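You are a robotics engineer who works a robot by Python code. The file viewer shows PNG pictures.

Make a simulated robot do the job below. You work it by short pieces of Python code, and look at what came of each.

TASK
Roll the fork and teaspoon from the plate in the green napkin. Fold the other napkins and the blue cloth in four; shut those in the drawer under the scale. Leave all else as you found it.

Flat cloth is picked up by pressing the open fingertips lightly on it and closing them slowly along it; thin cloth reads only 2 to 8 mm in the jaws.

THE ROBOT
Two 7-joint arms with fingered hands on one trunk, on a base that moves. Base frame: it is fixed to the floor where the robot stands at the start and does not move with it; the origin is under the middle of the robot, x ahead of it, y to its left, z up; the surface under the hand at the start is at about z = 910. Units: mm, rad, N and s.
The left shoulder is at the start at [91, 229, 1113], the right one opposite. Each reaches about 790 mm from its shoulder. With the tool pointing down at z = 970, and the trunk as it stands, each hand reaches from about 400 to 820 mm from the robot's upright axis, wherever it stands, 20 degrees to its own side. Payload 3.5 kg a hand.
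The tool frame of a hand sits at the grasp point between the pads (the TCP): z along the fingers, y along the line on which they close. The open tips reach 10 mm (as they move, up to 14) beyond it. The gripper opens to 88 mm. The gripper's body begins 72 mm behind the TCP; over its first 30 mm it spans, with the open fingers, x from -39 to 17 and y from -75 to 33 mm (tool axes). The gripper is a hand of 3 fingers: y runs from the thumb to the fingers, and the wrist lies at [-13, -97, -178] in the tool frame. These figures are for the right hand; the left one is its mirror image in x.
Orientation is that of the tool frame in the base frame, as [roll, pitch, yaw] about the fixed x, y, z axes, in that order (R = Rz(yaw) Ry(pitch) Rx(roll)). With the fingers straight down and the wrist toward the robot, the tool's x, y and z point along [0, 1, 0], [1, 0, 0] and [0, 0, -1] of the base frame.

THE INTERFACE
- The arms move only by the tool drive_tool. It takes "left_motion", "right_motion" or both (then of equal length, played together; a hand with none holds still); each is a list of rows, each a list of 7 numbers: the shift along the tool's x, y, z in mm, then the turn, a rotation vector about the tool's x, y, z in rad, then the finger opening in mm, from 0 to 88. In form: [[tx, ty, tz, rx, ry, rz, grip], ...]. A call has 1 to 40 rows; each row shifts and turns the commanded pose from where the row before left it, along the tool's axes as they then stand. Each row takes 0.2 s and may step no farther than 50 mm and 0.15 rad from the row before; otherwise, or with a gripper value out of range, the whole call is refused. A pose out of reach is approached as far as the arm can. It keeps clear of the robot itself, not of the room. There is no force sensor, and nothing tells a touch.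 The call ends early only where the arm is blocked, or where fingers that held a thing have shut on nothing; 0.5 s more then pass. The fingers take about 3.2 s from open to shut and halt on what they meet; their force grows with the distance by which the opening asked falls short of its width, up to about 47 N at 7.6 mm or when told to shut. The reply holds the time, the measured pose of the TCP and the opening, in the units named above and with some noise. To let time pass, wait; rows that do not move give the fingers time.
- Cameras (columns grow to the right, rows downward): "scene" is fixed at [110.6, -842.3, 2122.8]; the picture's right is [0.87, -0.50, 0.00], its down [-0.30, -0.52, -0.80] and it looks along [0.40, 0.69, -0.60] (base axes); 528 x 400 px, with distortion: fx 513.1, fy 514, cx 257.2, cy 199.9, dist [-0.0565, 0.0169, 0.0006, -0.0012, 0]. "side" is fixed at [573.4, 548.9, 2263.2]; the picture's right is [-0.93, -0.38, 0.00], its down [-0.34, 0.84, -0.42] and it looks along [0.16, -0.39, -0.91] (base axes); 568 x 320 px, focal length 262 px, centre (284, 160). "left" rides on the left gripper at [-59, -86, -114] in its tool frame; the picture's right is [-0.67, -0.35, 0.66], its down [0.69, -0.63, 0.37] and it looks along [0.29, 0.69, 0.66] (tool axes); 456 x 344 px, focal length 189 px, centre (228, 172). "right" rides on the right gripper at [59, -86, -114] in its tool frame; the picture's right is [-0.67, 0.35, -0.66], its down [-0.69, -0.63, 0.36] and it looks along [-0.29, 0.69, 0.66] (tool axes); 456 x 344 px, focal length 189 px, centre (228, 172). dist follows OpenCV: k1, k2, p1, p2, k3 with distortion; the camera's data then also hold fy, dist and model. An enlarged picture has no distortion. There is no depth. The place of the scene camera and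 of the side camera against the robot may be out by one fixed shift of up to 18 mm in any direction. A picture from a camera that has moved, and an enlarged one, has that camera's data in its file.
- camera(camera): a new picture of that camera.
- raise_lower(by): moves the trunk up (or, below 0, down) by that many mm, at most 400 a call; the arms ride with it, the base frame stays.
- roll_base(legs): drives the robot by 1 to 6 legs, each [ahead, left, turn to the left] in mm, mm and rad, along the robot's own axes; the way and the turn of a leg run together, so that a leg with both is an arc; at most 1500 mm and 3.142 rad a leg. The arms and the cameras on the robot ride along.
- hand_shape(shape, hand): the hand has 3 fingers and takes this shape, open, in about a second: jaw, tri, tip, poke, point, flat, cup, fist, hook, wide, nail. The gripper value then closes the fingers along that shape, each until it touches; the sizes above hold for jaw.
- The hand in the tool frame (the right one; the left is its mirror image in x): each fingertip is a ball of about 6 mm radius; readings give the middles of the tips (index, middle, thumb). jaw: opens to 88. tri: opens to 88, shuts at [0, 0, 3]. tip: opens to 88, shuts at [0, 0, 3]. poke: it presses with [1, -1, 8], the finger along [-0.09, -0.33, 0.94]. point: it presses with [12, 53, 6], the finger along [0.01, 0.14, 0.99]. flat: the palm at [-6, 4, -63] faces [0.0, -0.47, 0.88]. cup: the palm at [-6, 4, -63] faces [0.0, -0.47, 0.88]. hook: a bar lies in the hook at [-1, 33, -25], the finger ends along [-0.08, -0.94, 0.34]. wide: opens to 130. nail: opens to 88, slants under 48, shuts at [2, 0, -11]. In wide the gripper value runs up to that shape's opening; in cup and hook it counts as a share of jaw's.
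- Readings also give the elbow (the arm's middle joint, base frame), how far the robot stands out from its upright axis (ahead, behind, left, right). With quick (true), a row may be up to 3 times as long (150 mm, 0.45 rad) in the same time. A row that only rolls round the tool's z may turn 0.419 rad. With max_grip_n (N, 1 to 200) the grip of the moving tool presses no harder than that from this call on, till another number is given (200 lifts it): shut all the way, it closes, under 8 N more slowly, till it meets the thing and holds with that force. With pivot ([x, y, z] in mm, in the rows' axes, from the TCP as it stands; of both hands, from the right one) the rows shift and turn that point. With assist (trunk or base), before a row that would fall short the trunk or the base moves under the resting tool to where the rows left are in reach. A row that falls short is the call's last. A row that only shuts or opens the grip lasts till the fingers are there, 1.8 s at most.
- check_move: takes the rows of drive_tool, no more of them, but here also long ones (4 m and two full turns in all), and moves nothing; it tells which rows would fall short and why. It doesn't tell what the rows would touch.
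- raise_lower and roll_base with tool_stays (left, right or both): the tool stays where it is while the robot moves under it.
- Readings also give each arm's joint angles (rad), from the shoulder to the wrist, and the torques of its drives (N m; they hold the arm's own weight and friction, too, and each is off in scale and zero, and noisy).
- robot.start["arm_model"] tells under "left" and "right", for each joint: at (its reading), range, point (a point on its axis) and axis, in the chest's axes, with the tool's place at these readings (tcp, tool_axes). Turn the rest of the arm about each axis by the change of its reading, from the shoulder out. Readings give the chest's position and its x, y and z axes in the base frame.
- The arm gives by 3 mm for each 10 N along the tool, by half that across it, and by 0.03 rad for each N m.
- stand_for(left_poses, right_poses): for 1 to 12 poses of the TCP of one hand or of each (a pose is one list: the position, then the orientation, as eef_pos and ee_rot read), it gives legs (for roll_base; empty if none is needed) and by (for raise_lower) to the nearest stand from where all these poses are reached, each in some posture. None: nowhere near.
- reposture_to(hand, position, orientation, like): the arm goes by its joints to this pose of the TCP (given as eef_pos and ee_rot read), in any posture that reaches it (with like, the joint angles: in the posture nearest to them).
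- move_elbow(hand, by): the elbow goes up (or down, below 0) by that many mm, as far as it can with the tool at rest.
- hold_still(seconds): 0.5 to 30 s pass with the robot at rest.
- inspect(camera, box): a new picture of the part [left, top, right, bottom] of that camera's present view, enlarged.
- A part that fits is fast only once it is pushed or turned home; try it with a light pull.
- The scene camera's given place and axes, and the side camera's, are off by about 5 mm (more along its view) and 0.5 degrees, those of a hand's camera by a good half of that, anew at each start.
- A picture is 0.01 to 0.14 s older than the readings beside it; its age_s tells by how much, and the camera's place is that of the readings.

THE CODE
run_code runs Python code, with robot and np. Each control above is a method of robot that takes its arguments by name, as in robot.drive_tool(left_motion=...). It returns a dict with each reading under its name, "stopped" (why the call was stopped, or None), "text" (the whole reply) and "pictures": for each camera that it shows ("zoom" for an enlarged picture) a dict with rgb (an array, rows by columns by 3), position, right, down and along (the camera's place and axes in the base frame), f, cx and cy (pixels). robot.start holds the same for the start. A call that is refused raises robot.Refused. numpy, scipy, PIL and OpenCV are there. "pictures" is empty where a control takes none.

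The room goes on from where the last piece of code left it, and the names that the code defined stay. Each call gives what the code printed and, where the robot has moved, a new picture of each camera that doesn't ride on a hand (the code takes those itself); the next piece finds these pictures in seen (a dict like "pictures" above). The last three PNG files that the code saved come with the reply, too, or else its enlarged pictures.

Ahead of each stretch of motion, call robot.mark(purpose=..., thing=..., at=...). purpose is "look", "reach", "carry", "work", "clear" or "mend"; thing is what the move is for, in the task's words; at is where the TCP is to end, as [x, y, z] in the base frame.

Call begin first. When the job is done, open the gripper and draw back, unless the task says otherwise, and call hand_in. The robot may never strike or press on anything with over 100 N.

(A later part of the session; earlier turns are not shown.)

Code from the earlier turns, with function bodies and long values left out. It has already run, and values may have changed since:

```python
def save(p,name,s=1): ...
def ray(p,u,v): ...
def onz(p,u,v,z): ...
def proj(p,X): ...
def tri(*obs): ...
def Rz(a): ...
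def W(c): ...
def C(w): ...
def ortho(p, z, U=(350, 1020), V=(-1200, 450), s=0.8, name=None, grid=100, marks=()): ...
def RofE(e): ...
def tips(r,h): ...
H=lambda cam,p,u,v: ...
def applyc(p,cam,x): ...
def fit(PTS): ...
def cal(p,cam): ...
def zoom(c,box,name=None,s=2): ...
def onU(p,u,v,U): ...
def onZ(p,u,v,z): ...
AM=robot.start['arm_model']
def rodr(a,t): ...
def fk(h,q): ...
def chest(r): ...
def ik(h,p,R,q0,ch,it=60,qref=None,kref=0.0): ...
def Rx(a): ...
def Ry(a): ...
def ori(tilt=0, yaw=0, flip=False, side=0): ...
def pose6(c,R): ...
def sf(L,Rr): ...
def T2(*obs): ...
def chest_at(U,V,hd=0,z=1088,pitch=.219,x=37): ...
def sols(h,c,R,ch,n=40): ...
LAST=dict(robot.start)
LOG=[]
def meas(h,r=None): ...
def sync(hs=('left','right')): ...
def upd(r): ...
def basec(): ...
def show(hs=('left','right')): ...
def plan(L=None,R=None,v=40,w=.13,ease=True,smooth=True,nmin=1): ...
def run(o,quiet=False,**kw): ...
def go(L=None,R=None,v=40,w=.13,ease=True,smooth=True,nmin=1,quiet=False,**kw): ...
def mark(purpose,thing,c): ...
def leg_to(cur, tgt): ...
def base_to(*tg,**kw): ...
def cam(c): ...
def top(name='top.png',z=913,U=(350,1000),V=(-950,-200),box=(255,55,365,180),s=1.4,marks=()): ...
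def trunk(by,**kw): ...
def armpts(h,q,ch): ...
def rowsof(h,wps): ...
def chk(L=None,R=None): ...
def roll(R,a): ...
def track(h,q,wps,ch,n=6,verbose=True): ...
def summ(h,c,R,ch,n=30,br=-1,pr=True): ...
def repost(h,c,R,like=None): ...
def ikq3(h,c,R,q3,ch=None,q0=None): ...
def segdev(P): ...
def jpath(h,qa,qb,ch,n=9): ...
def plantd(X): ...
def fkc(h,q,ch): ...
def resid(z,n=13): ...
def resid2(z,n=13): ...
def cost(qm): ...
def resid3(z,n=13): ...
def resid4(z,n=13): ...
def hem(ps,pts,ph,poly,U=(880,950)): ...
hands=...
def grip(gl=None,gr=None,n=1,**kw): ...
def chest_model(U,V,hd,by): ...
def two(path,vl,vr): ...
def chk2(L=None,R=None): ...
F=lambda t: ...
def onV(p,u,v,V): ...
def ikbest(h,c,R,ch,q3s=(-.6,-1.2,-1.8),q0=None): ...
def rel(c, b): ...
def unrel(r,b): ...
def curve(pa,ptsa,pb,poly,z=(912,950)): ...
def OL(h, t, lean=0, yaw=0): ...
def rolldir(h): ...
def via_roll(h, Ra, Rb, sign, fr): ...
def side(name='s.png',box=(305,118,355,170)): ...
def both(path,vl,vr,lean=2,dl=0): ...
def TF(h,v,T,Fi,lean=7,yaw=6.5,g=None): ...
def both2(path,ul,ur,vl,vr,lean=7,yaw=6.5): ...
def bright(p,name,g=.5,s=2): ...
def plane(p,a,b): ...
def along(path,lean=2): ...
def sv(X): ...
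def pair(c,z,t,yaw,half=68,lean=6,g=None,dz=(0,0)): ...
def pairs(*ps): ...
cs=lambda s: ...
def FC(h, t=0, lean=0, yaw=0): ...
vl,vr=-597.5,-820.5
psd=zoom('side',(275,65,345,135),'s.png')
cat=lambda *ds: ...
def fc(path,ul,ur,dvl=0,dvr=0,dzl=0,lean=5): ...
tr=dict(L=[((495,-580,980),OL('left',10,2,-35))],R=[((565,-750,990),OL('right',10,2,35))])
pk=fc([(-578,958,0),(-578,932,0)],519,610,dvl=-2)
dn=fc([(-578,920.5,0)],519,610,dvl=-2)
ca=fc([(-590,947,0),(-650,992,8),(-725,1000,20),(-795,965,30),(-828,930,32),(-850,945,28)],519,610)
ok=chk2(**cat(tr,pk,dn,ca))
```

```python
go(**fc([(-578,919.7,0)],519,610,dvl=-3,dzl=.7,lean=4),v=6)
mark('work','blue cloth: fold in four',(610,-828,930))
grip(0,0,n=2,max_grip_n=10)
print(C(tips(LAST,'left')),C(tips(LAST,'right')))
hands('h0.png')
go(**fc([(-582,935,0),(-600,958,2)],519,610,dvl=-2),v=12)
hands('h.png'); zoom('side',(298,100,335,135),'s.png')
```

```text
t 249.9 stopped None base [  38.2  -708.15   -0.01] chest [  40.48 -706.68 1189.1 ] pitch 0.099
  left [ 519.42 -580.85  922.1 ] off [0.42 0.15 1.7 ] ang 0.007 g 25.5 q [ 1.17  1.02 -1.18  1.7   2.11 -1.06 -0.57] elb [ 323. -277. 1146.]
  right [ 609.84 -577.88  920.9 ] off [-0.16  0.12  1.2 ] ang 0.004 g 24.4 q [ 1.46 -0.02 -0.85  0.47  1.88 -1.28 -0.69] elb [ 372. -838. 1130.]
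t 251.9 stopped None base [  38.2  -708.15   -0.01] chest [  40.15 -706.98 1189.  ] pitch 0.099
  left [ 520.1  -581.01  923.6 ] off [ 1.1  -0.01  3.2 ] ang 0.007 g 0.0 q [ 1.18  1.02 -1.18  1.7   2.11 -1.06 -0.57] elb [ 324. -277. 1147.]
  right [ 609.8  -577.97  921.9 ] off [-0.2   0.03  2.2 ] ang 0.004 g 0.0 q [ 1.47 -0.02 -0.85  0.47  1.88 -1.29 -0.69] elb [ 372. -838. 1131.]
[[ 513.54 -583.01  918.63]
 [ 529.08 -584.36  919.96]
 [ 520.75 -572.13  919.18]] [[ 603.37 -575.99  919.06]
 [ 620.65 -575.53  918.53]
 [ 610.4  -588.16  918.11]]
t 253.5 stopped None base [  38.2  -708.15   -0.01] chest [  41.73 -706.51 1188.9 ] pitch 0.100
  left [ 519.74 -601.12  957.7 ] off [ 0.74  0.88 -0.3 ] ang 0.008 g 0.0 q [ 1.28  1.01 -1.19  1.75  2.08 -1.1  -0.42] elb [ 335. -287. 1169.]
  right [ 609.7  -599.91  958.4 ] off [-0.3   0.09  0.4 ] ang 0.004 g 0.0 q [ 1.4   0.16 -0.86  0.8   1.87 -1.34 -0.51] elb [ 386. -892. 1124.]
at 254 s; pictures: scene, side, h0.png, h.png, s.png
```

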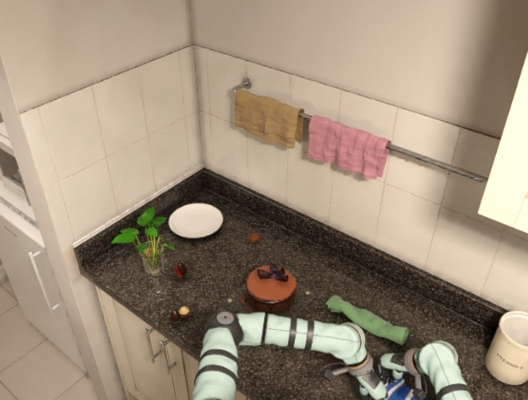

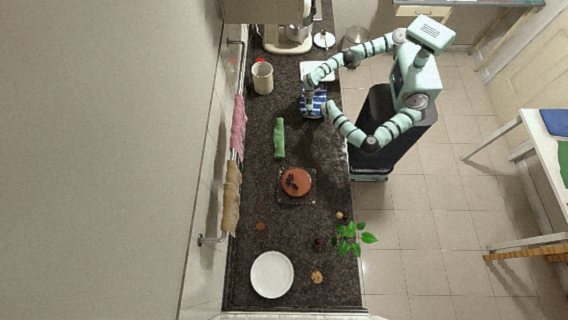

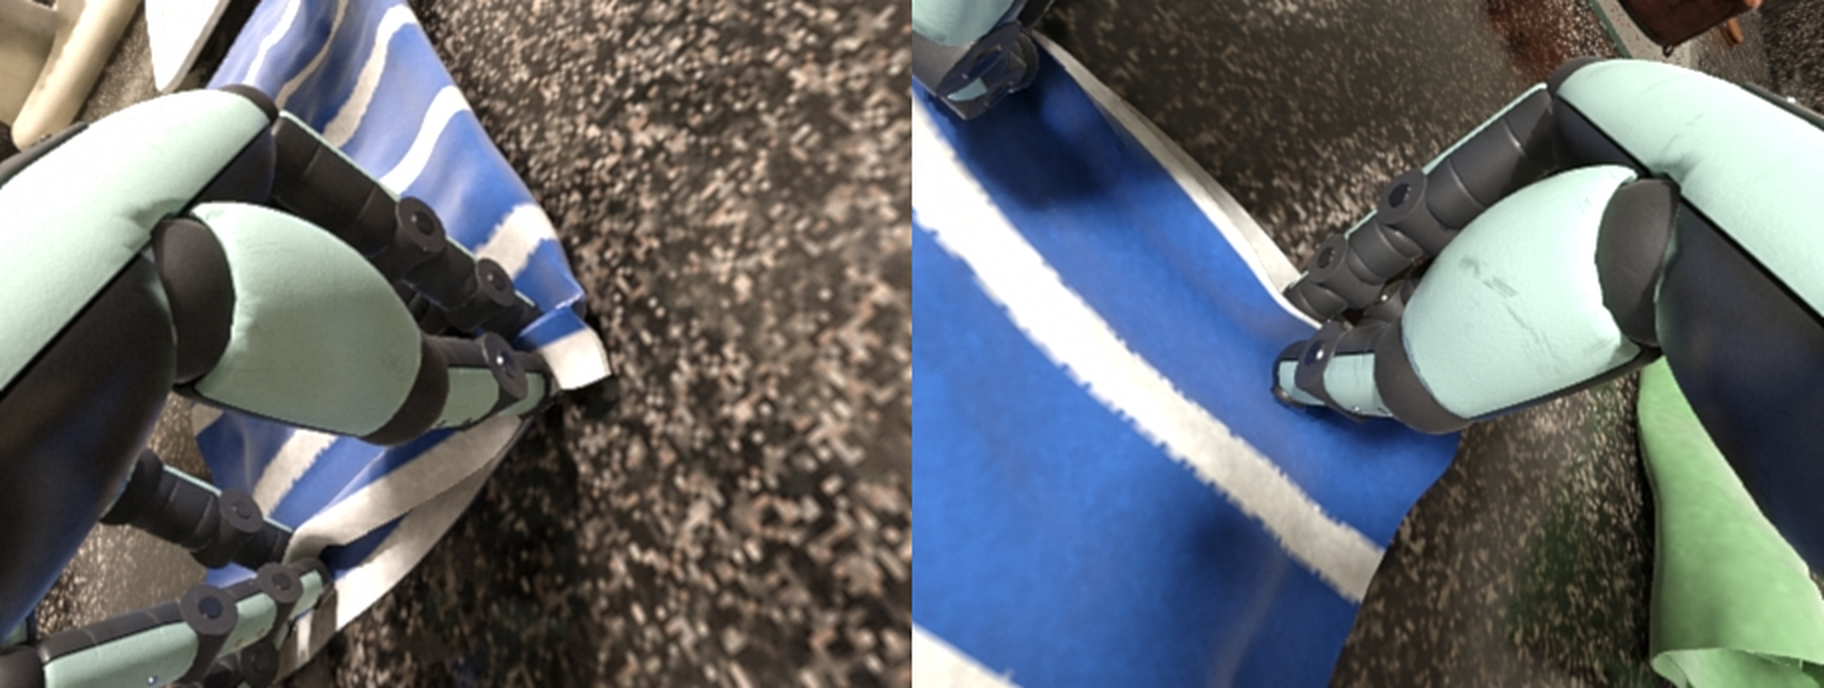

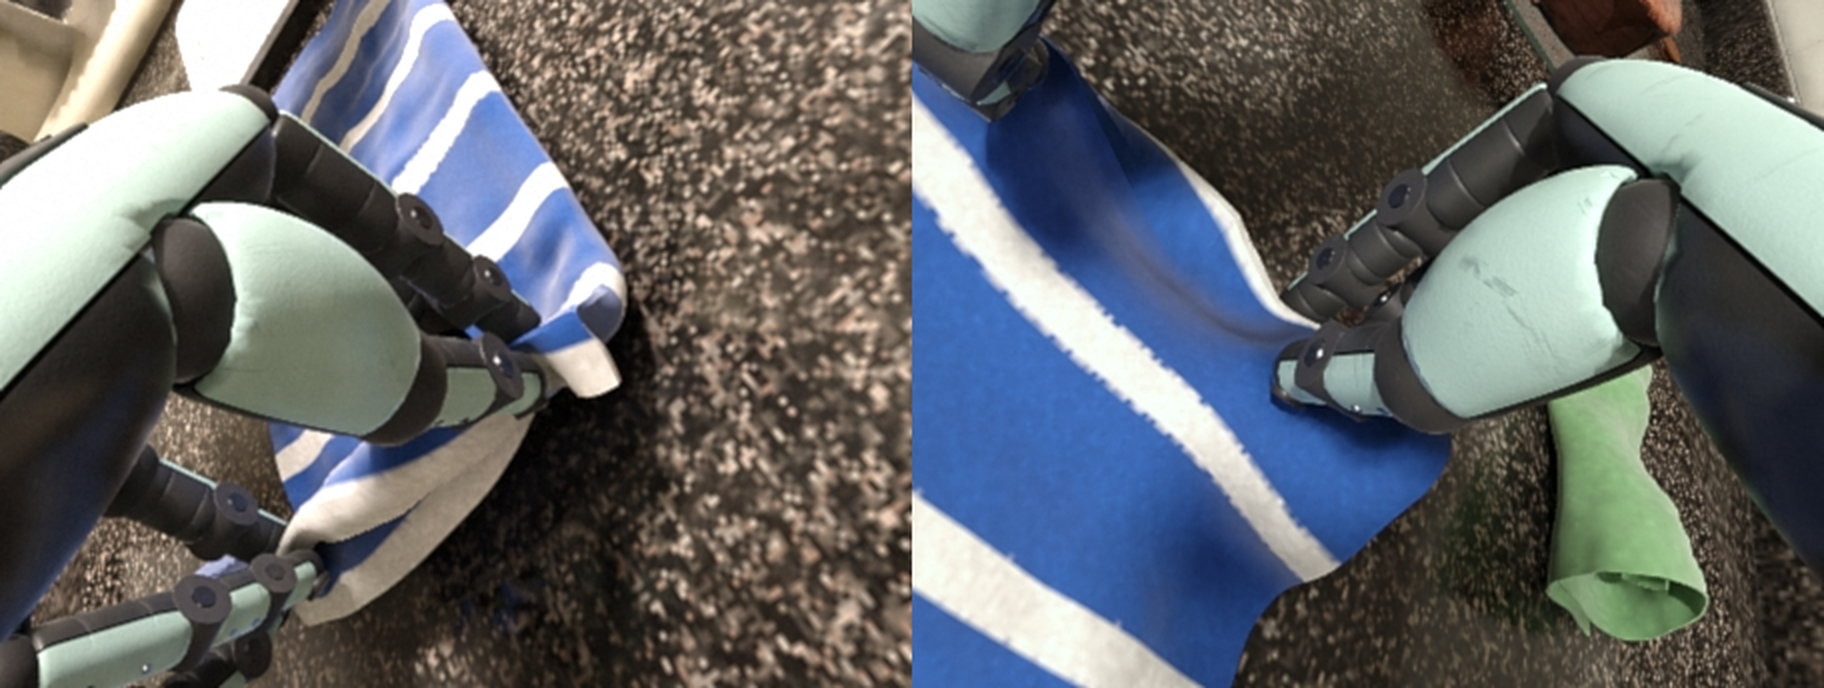

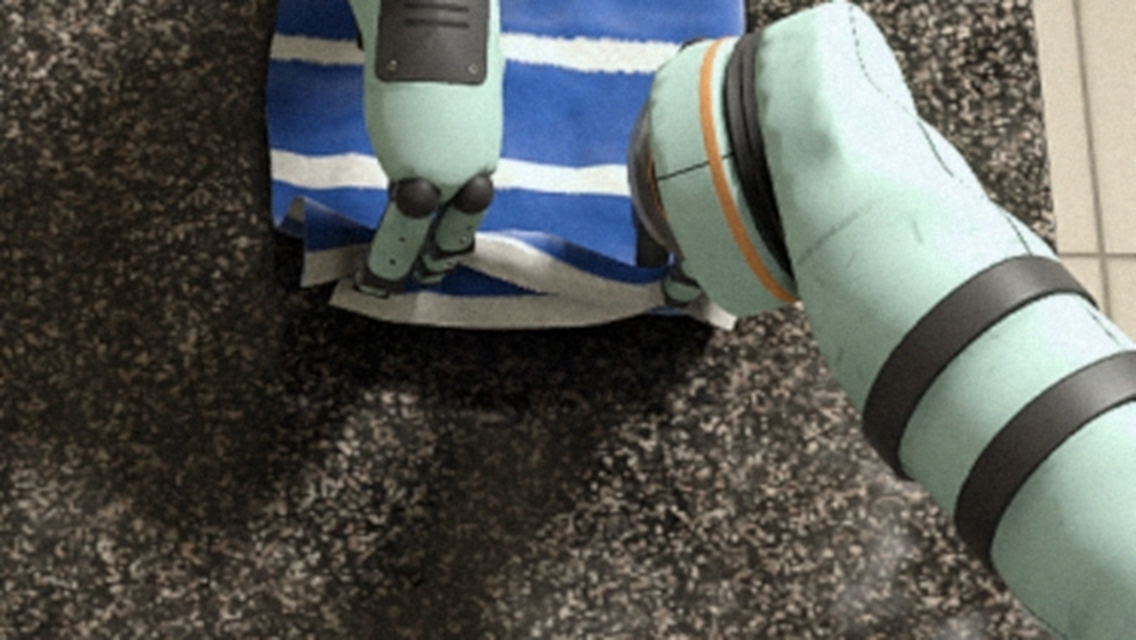

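```python
dd=fc([(-650,992,8),(-725,997,20),(-790,960,30)],519,610,dvl=-2)
go(**dd,v=24)
pl,pr=hands('h.png',box=(100,80,360,330)); psd=zoom('side',(290,72,335,122),'s.png')
pt=top('top.png',U=(440,720),V=(-920,-620),s=3,z=915,box=(290,72,335,122))
```

```text
t 256.0 stopped None base [  38.2  -708.15   -0.01] chest [  41.56 -709.45 1189.7 ] pitch 0.100
  left [ 519.79 -793.63  960.1 ] off [ 0.79 -1.63  0.1 ] ang 0.006 g 0.0 q [ 1.73  0.22 -1.48  1.13  2.1  -1.49  0.07] elb [ 395. -540. 1212.]
  right [ 609.94 -792.48  960.1 ] off [-0.06 -2.48  0.1 ] ang 0.005 g 0.0 q [ 0.94  0.56 -0.48  1.14  2.31 -1.44 -0.89] elb [  332. -1055.  1043.]
at 256 s; pictures: scene, side, h.png, s.png, top.png
```

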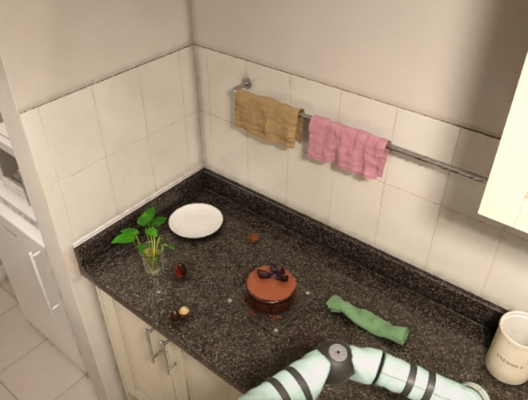

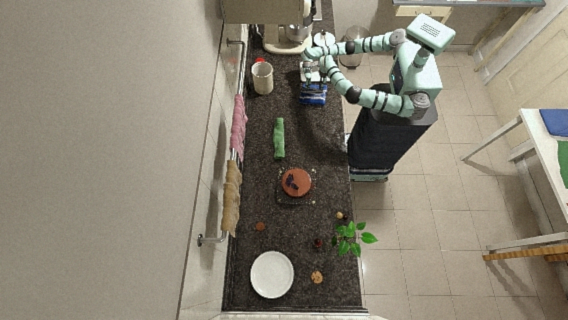

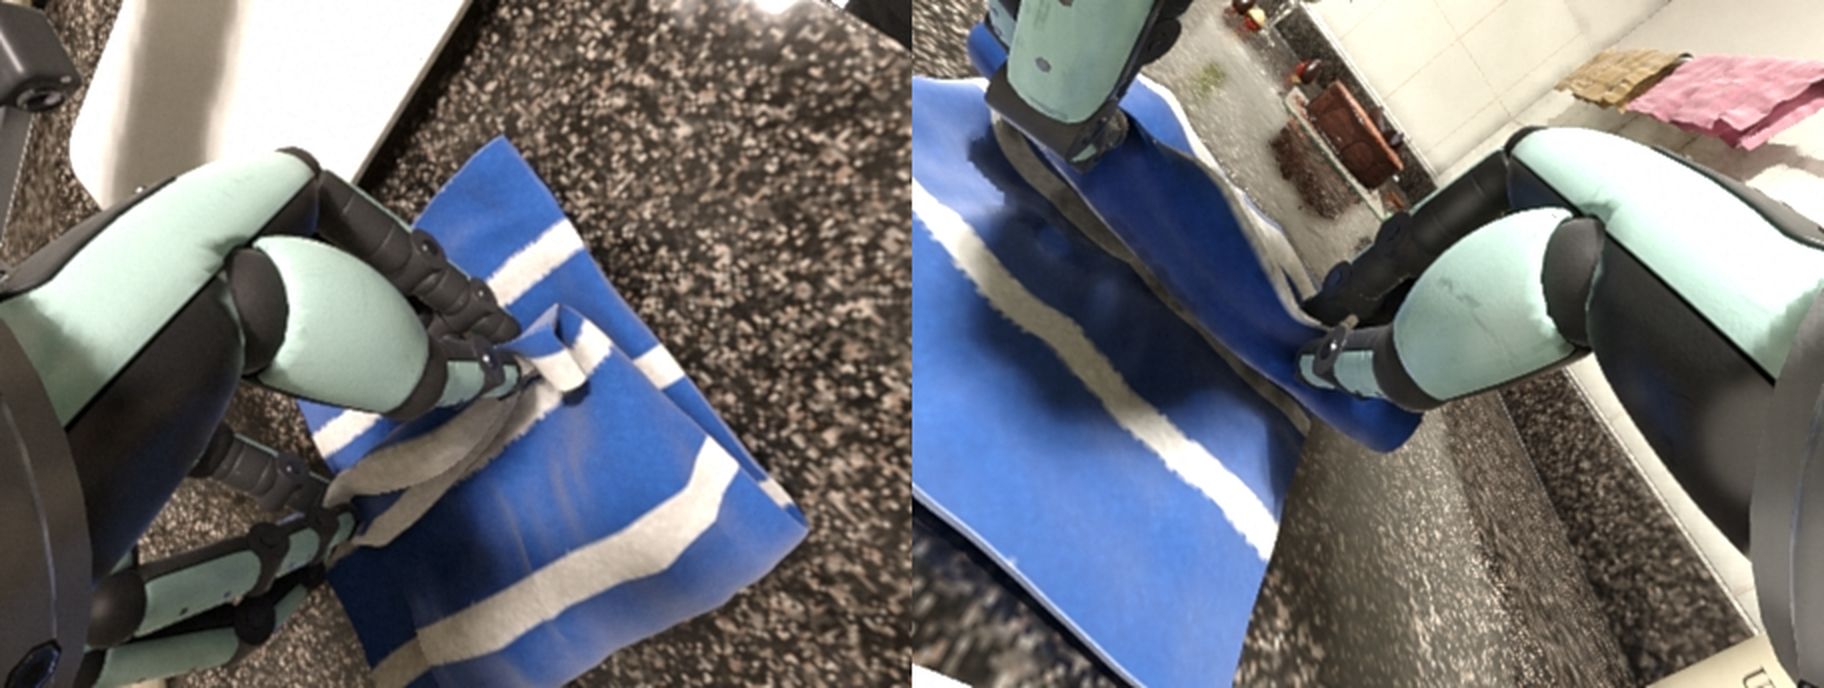

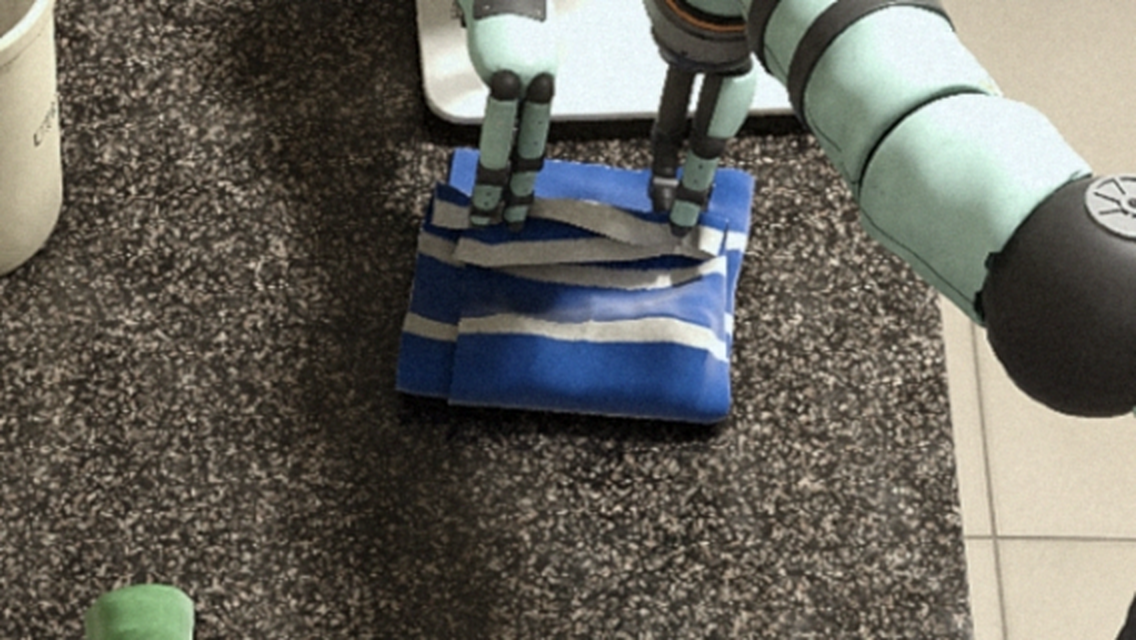

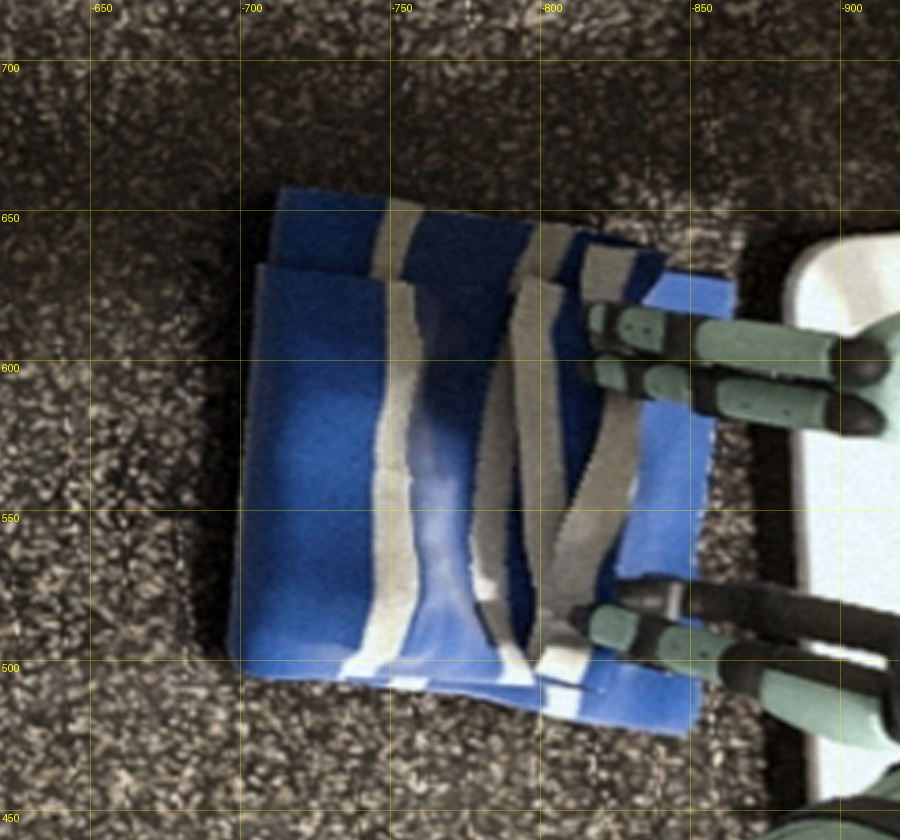

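```python
def fc2(path,yaw=0,lean=5):
    # path rows: (ul,vl,ur,vr,z,t[,g])
    return dict(L=[((p[0],p[1],p[4]),FC('left',p[5],lean,yaw))+tuple(p[6:]) for p in path],R=[((p[2],p[3],p[4]),FC('right',p[5],lean,yaw))+tuple(p[6:]) for p in path])
a=fc2([(510,-810,601,-814,945,32),(503,-822,594,-829,931,32)],yaw=-4)
b=fc2([(503,-824,594,-831,935,31,22)],yaw=-4)
c=fc2([(501,-843,592,-850,947,28,24)],yaw=-4)
ok=chk2(**cat(a,b,c)); print(ok)
if ok:
    mark('work','blue cloth: fold in four',(594,-829,931))
    go(**a,v=12)
    pt=top('top0.png',U=(440,720),V=(-920,-620),s=3,z=915,box=(290,72,335,122))
    mark('clear','blue cloth',(592,-850,947))
    go(**b,v=2,nmin=4,ease=False,quiet=True); go(**c,v=8)
    pl,pr=hands('h.png',box=(100,80,360,330))
    pt=top('top.png',U=(440,720),V=(-920,-620),s=3,z=915,box=(290,72,335,122))
```

```text
True
t 257.8 stopped None base [  38.2  -708.15   -0.01] chest [  41.12 -710.03 1189.7 ] pitch 0.099
  left [ 503.69 -823.43  930.8 ] off [ 0.69 -1.43 -0.2 ] ang 0.005 g 0.0 q [ 1.71  0.09 -1.49  1.02  2.06 -1.49  0.01] elb [ 385. -576. 1192.]
  right [ 592.86 -831.77  931.  ] off [-1.14 -2.77  0.  ] ang 0.002 g 0.0 q [ 0.78  0.62 -0.42  1.24  2.31 -1.38 -0.95] elb [  297. -1082.  1018.]
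t 261.3 stopped None base [  38.2  -708.15   -0.01] chest [  41.28 -709.88 1190.  ] pitch 0.099
  left [ 501.5  -842.74  946.7 ] off [ 0.5   0.26 -0.3 ] ang 0.005 g 24.4 q [ 1.73  0.08 -1.47  1.01  2.08 -1.45 -0.  ] elb [ 383. -580. 1200.]
  right [ 591.85 -850.24  946.3 ] off [-0.15 -0.24 -0.7 ] ang 0.002 g 23.8 q [ 0.81  0.69 -0.43  1.29  2.3  -1.41 -0.87] elb [  299. -1098.  1033.]
at 261 s; pictures: scene, side, top0.png, h.png, top.png
```

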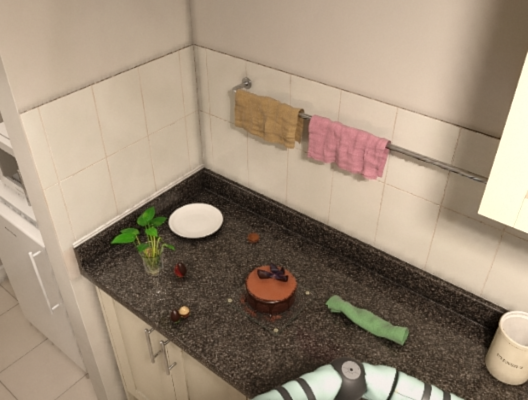

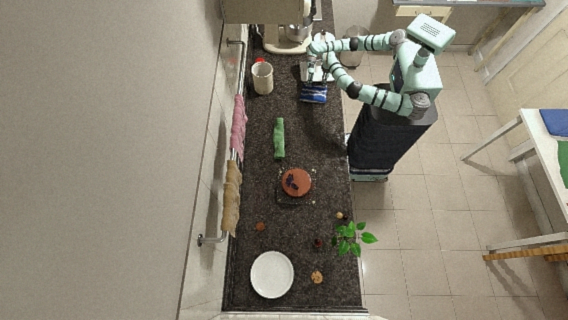

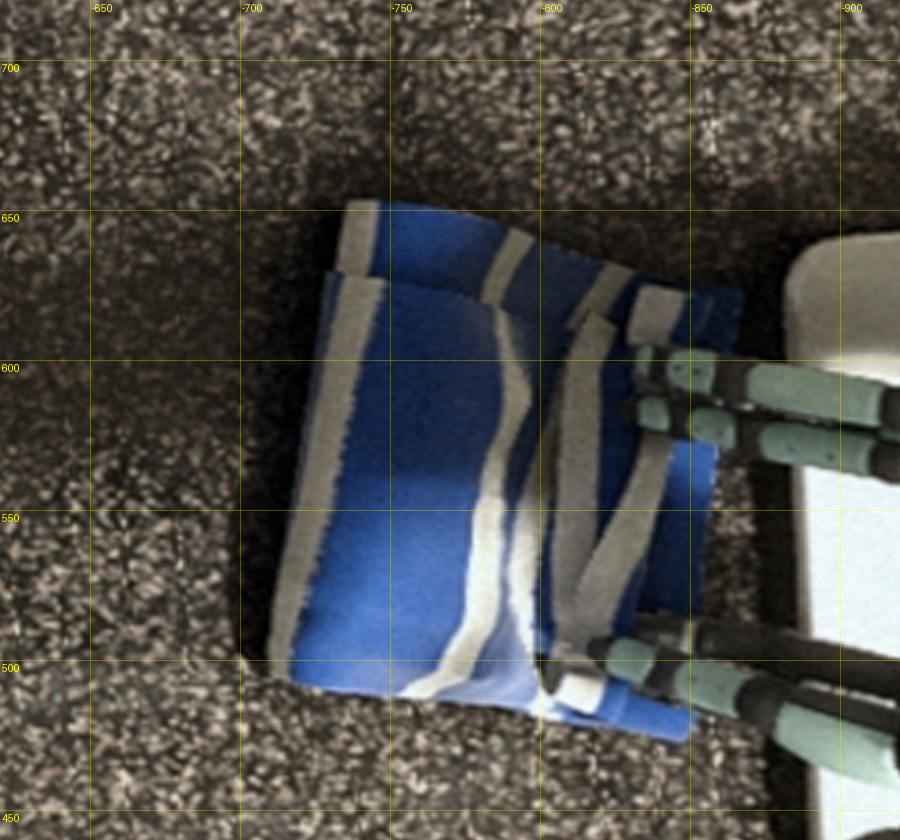

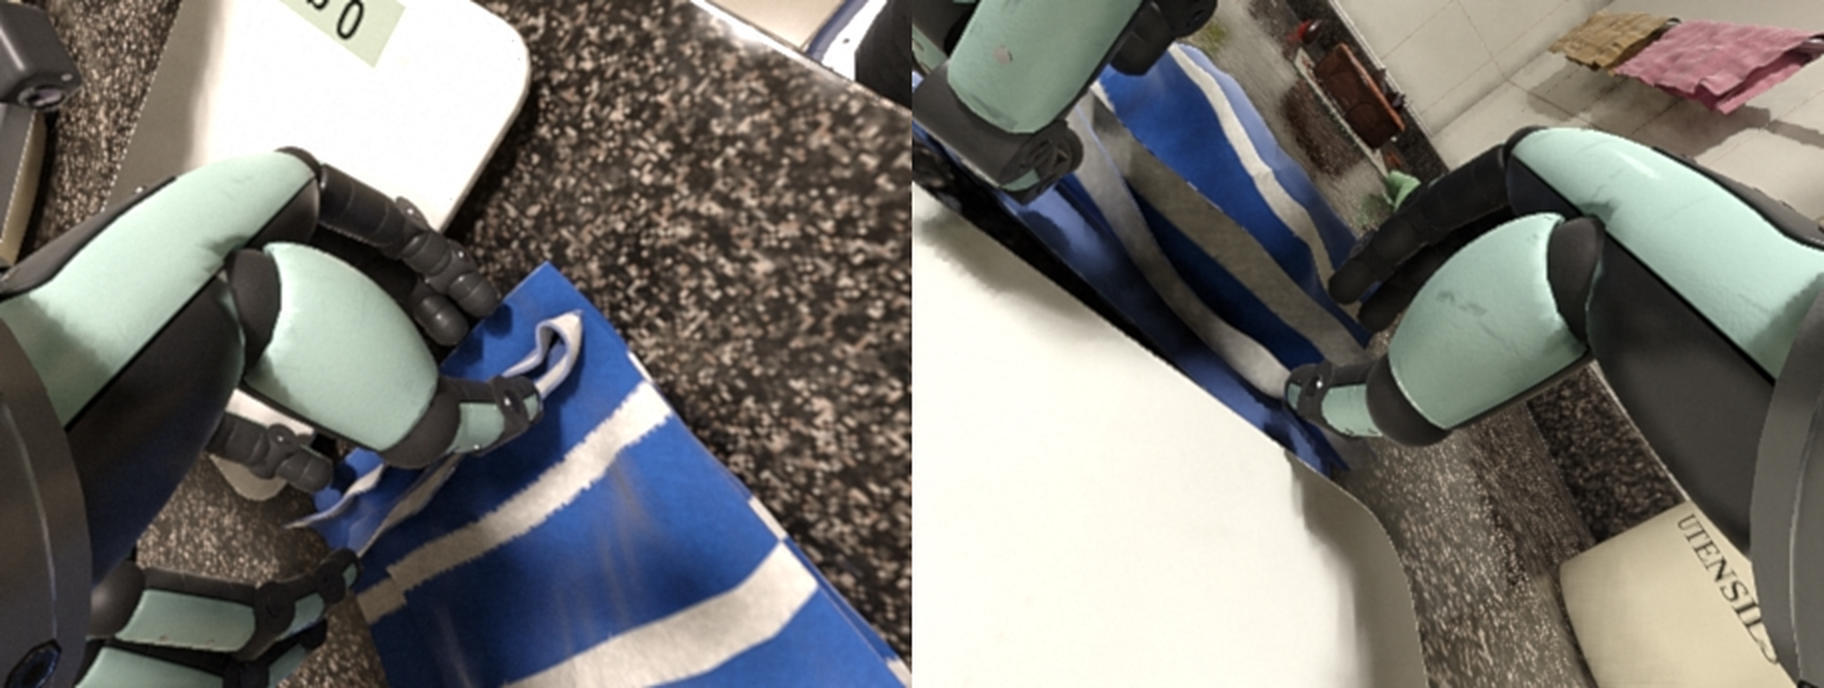

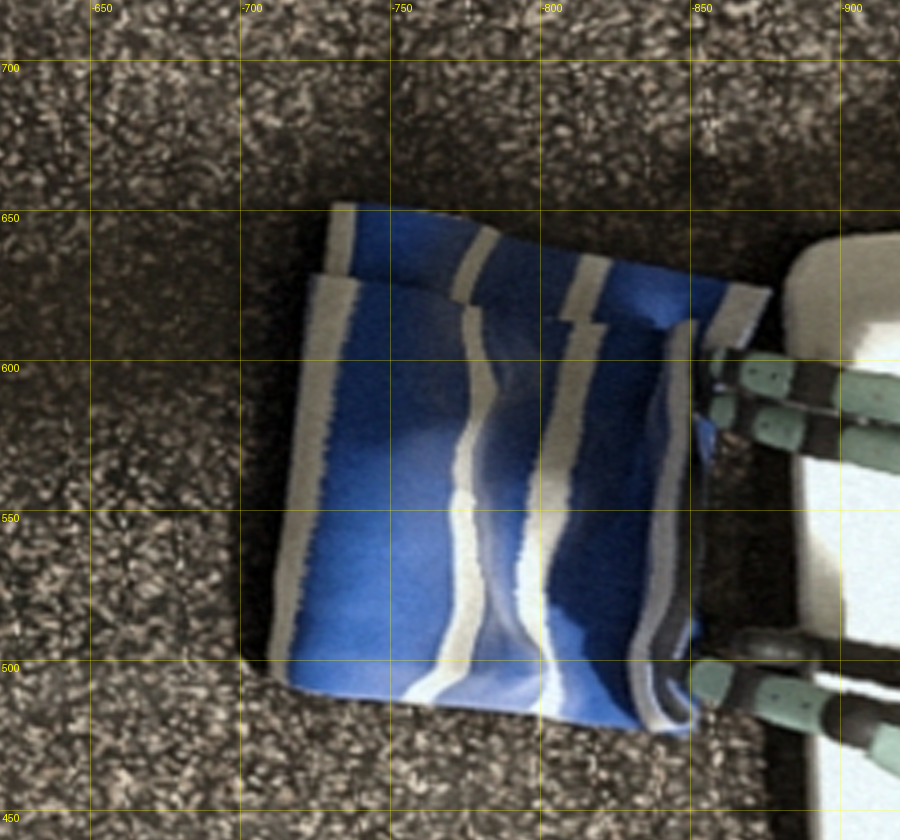

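```python
pl=cam('left'); pr=cam('right'); save(np.hstack([pl['rgb'],pr['rgb']]),'lr.png',2)
psd=zoom('side',(296,80,332,106),'s.png'); bright(psd,'s.png',.65)
```

```text
at 261 s; pictures: lr.png, s.png
```

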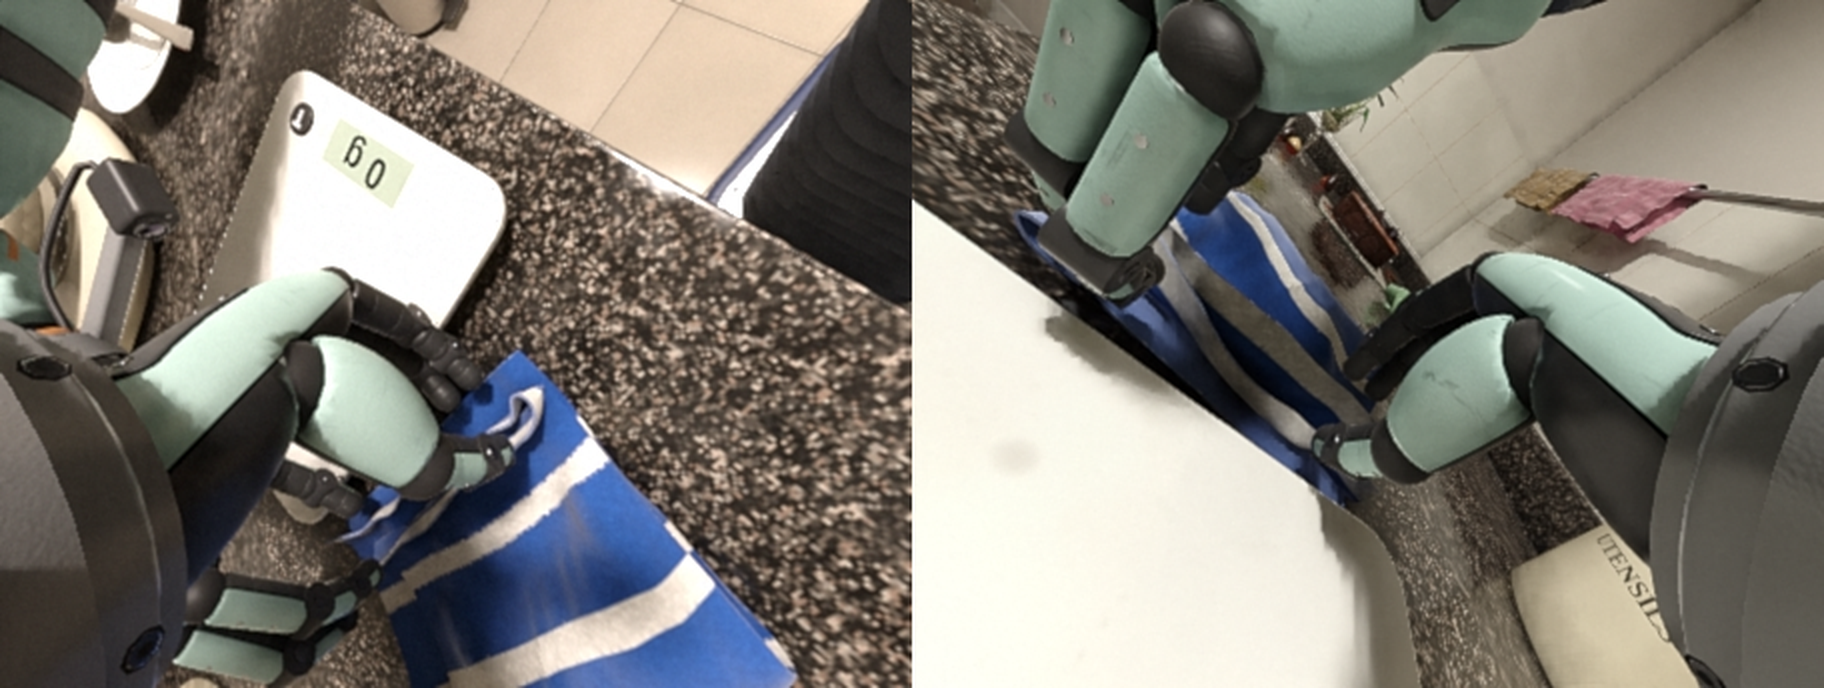

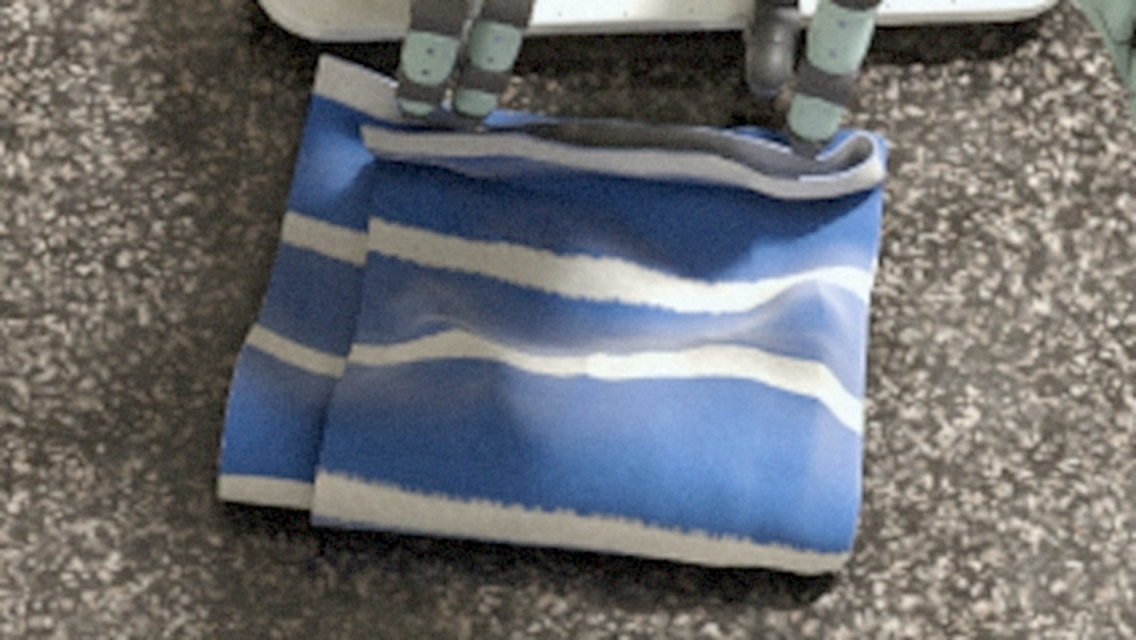

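```python
print('cuff corner',T2((pl,543/2,388/2),(psd,883,170)))
print('cuff far outer',T2((pl,380/2,560/2),(psd,362,127)))
print('cuff far inner',T2((pl,335/2,541/2),(psd,322,55)))
print('stripe1 near',T2((pl,600/2,445/2),(psd,868,285)))
print('stripe1 far',T2((pl,410/2,582/2),(psd,368,237)))
print('stripe2 near',T2((pl,705/2,572/2),(psd,862,418)))
print('stripe2 far',T2((pl,452/2,680/2),(psd,349,354)))
print('low corner',T2((pl,518/2,352/2),(psd,884,135)))
```

```text
cuff corner (array([ 479.71, -829.85,  926.81]), [0.6, 0.6])
cuff far outer (array([ 613.54, -837.45,  927.46]), [3.3, 3.3])
cuff far inner (array([ 624.93, -860.53,  931.59]), [0.9, 0.9])
stripe1 near (array([ 483.96, -798.56,  918.87]), [0.4, 0.4])
stripe1 far (array([ 613.4 , -815.79,  916.23]), [1.0, 1.0])
stripe2 near (array([ 489.59, -747.58,  929.05]), [0.3, 0.3])
stripe2 far (array([ 620.  , -770.65,  925.03]), [1.2, 1.2])
low corner (array([ 477.28, -849.44,  917.8 ]), [0.9, 0.9])
at 261 s; pictures: none, as the robot has not moved
```

```python
for r in LOG:
    try:
        pL_=C(np.array(r['left_eef_pos'])); pR_=C(np.array(r['right_eef_pos']))
        if 20<r['time_s']<75: print(r['time_s'],pL_.round(),np.round(r['left_joint angles'],2),pR_.round(),np.round(r['right_joint angles'],2),C(np.array(r['chest position'])).round())
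    except Exception as e: pass
ps=zoom('scene',(225,75,400,190),'sc.png')
```

```text
23.1 [ 524. -269. 1432.] [ 0.86  0.21  0.73  1.82 -2.04  2.1  -1.53] [ 800. -602. 1355.] [ 1.6   0.67 -1.5   1.4   0.18 -1.28 -0.89] [  84. -506. 1295.]
26.6 [ 800. -408. 1356.] [ 1.6   0.66 -1.52  1.38  0.17 -1.27 -0.88] [ 799. -603. 1355.] [ 1.59  0.67 -1.5   1.4   0.18 -1.28 -0.89] [  84. -507. 1297.]
28.3 [ 799. -408. 1257.] [ 1.35  0.63 -1.    1.51  0.01 -1.26 -1.3 ] [ 799. -602. 1257.] [ 1.34  0.63 -0.99  1.52  0.02 -1.27 -1.31] [ 107. -507. 1192.]
31.7 [ 912. -400. 1322.] [ 1.67  0.41 -1.1   0.68 -0.09 -0.69 -1.34] [ 911. -603. 1323.] [ 1.67  0.4  -1.09  0.68 -0.1  -0.71 -1.34] [ 108. -507. 1193.]
35.5 [ 912. -401. 1322.] [ 1.67  0.41 -1.1   0.69 -0.09 -0.69 -1.34] [ 910. -603. 1322.] [ 1.66  0.4  -1.09  0.69 -0.1  -0.72 -1.34] [ 108. -507. 1193.]
38.6 [ 745. -403. 1378.] [ 1.82  0.75 -0.86  1.48  1.4  -1.85 -1.59] [ 745. -601. 1378.] [ 1.79  0.72 -0.81  1.48  1.37 -1.9  -1.57] [ 107. -507. 1192.]
43.4 [ 657. -314. 1379.] [ 1.82  0.75 -0.86  1.48  1.4  -1.84 -1.59] [ 656. -512. 1379.] [ 1.79  0.72 -0.81  1.48  1.37 -1.9  -1.57] [  18. -418. 1192.]
54.0 [ 444. -316.  939.] [ 1.2   0.79 -1.24  2.21  1.55 -1.96 -0.88] [ 444. -513.  939.] [ 1.17  0.76 -1.2   2.2   1.56 -2.02 -0.86] [  19. -419. 1192.]
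55.3 [ 444. -316.  940.] [ 1.2   0.79 -1.24  2.21  1.55 -1.96 -0.88] [ 444. -513.  940.] [ 1.17  0.76 -1.2   2.2   1.56 -2.02 -0.86] [  19. -419. 1192.]
57.0 [ 394. -304.  973.] [ 1.31  0.86 -1.28  2.43  1.69 -2.04 -0.66] [ 394. -525.  974.] [ 1.28  0.82 -1.24  2.42  1.73 -2.11 -0.62] [  19. -419. 1192.]
61.1 [ 394. -304.  974.] [ 1.31  0.86 -1.28  2.43  1.7  -2.04 -0.65] [ 563. -392.  939.] [ 1.28  0.38 -0.9   1.03  2.08 -1.47 -0.54] [  20. -419. 1191.]
62.7 [ 394. -304.  974.] [ 1.31  0.86 -1.28  2.43  1.7  -2.04 -0.65] [ 562. -391.  919.] [ 1.25  0.36 -0.9   1.    2.05 -1.44 -0.58] [  19. -418. 1191.]
65.0 [ 395. -305.  974.] [ 1.31  0.86 -1.28  2.43  1.7  -2.04 -0.65] [ 619. -414.  919.] [ 1.36  0.26 -0.84  0.59  2.07 -1.46 -0.75] [  19. -419. 1191.]
74.8 [ 394. -304.  974.] [ 1.31  0.86 -1.28  2.43  1.7  -2.04 -0.65] [ 640. -434.  919.] [ 1.32  0.33 -0.87  0.7   1.96 -1.31 -0.56] [  19. -419. 1191.]
at 261 s; pictures: sc.png
```

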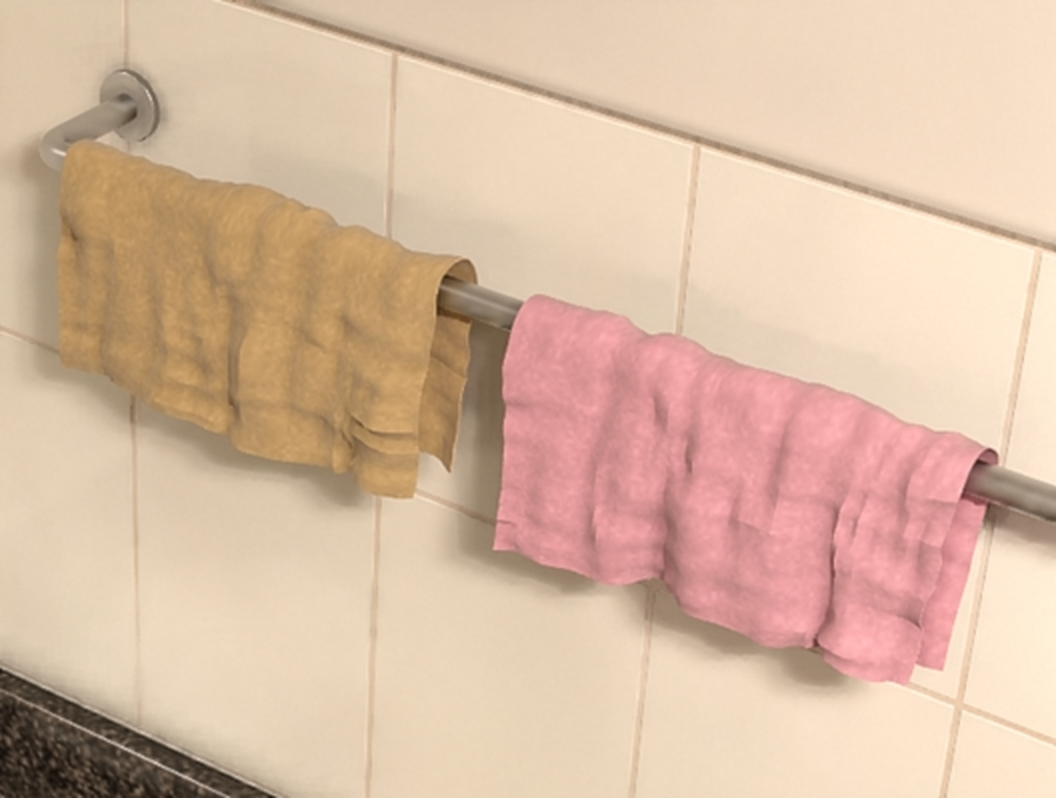

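```python
for r in LOG:
    try:
        if 26<r['time_s']<55:
            ch=C(np.array(r['chest position']))
            print(r['time_s'],'tcp',(C(np.array(r['left_eef_pos']))-[ch[0],ch[1],0]).round(),'elb',(C(np.array(r['left_elbow']))-[ch[0],ch[1],0]).round(),r['stands out'])
    except Exception as e: print(e)
print(LAST.keys())
print(AM['left']['range'])
pa=zoom('scene',(100,195,200,290),'sc.png'); pb=zoom('side',(325,210,390,270),'s.png')
```

```text
26.6 tcp [ 716.   99. 1356.] elb [ 348.  309. 1344.] [740.0, 260.0, 380.0, 380.0]
28.3 tcp [ 692.   99. 1257.] elb [ 340.  323. 1152.] [740.0, 260.0, 390.0, 390.0]
31.7 tcp [ 805.  107. 1322.] elb [ 357.  230. 1224.] [840.0, 260.0, 310.0, 310.0]
35.5 tcp [ 804.  106. 1322.] elb [ 357.  230. 1224.] [820.0, 260.0, 310.0, 310.0]
38.6 tcp [ 638.  104. 1378.] elb [ 333.  316. 1301.] [660.0, 260.0, 390.0, 380.0]
43.4 tcp [ 639.  104. 1379.] elb [ 334.  314. 1301.] [660.0, 260.0, 390.0, 380.0]
54.0 tcp [425. 103. 939.] elb [ 311.  378. 1122.] [440.0, 260.0, 430.0, 430.0]
dict_keys(['stopped', 'text', 'time_s', 'left_eef_pos', 'left_ee_rot', 'left_grip_width', 'left_shape', 'left_fingertips', 'left_joint angles', 'left_joint torques', 'left_elbow', 'right_eef_pos', 'right_ee_rot', 'right_grip_width', 'right_shape', 'right_fingertips', 'right_joint angles', 'right_joint torques', 'right_elbow', 'trunk travel left (down, up)', 'robot x, y, heading', 'stands out', 'chest position', 'chest axes', 'pictures', 'arm_model', "right joints allow a turn about the tool's z of", "left joints allow a turn about the tool's z of"])
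[[-1.15192, 2.96706], [-0.40143, 2.56563], [-2.56563, 2.56563], [0.03491, 2.51327], [-2.86234, 2.86234], [-2.86234, 2.86234], [-3.00197, 3.00197]]
at 261 s; pictures: sc.png, s.png
```

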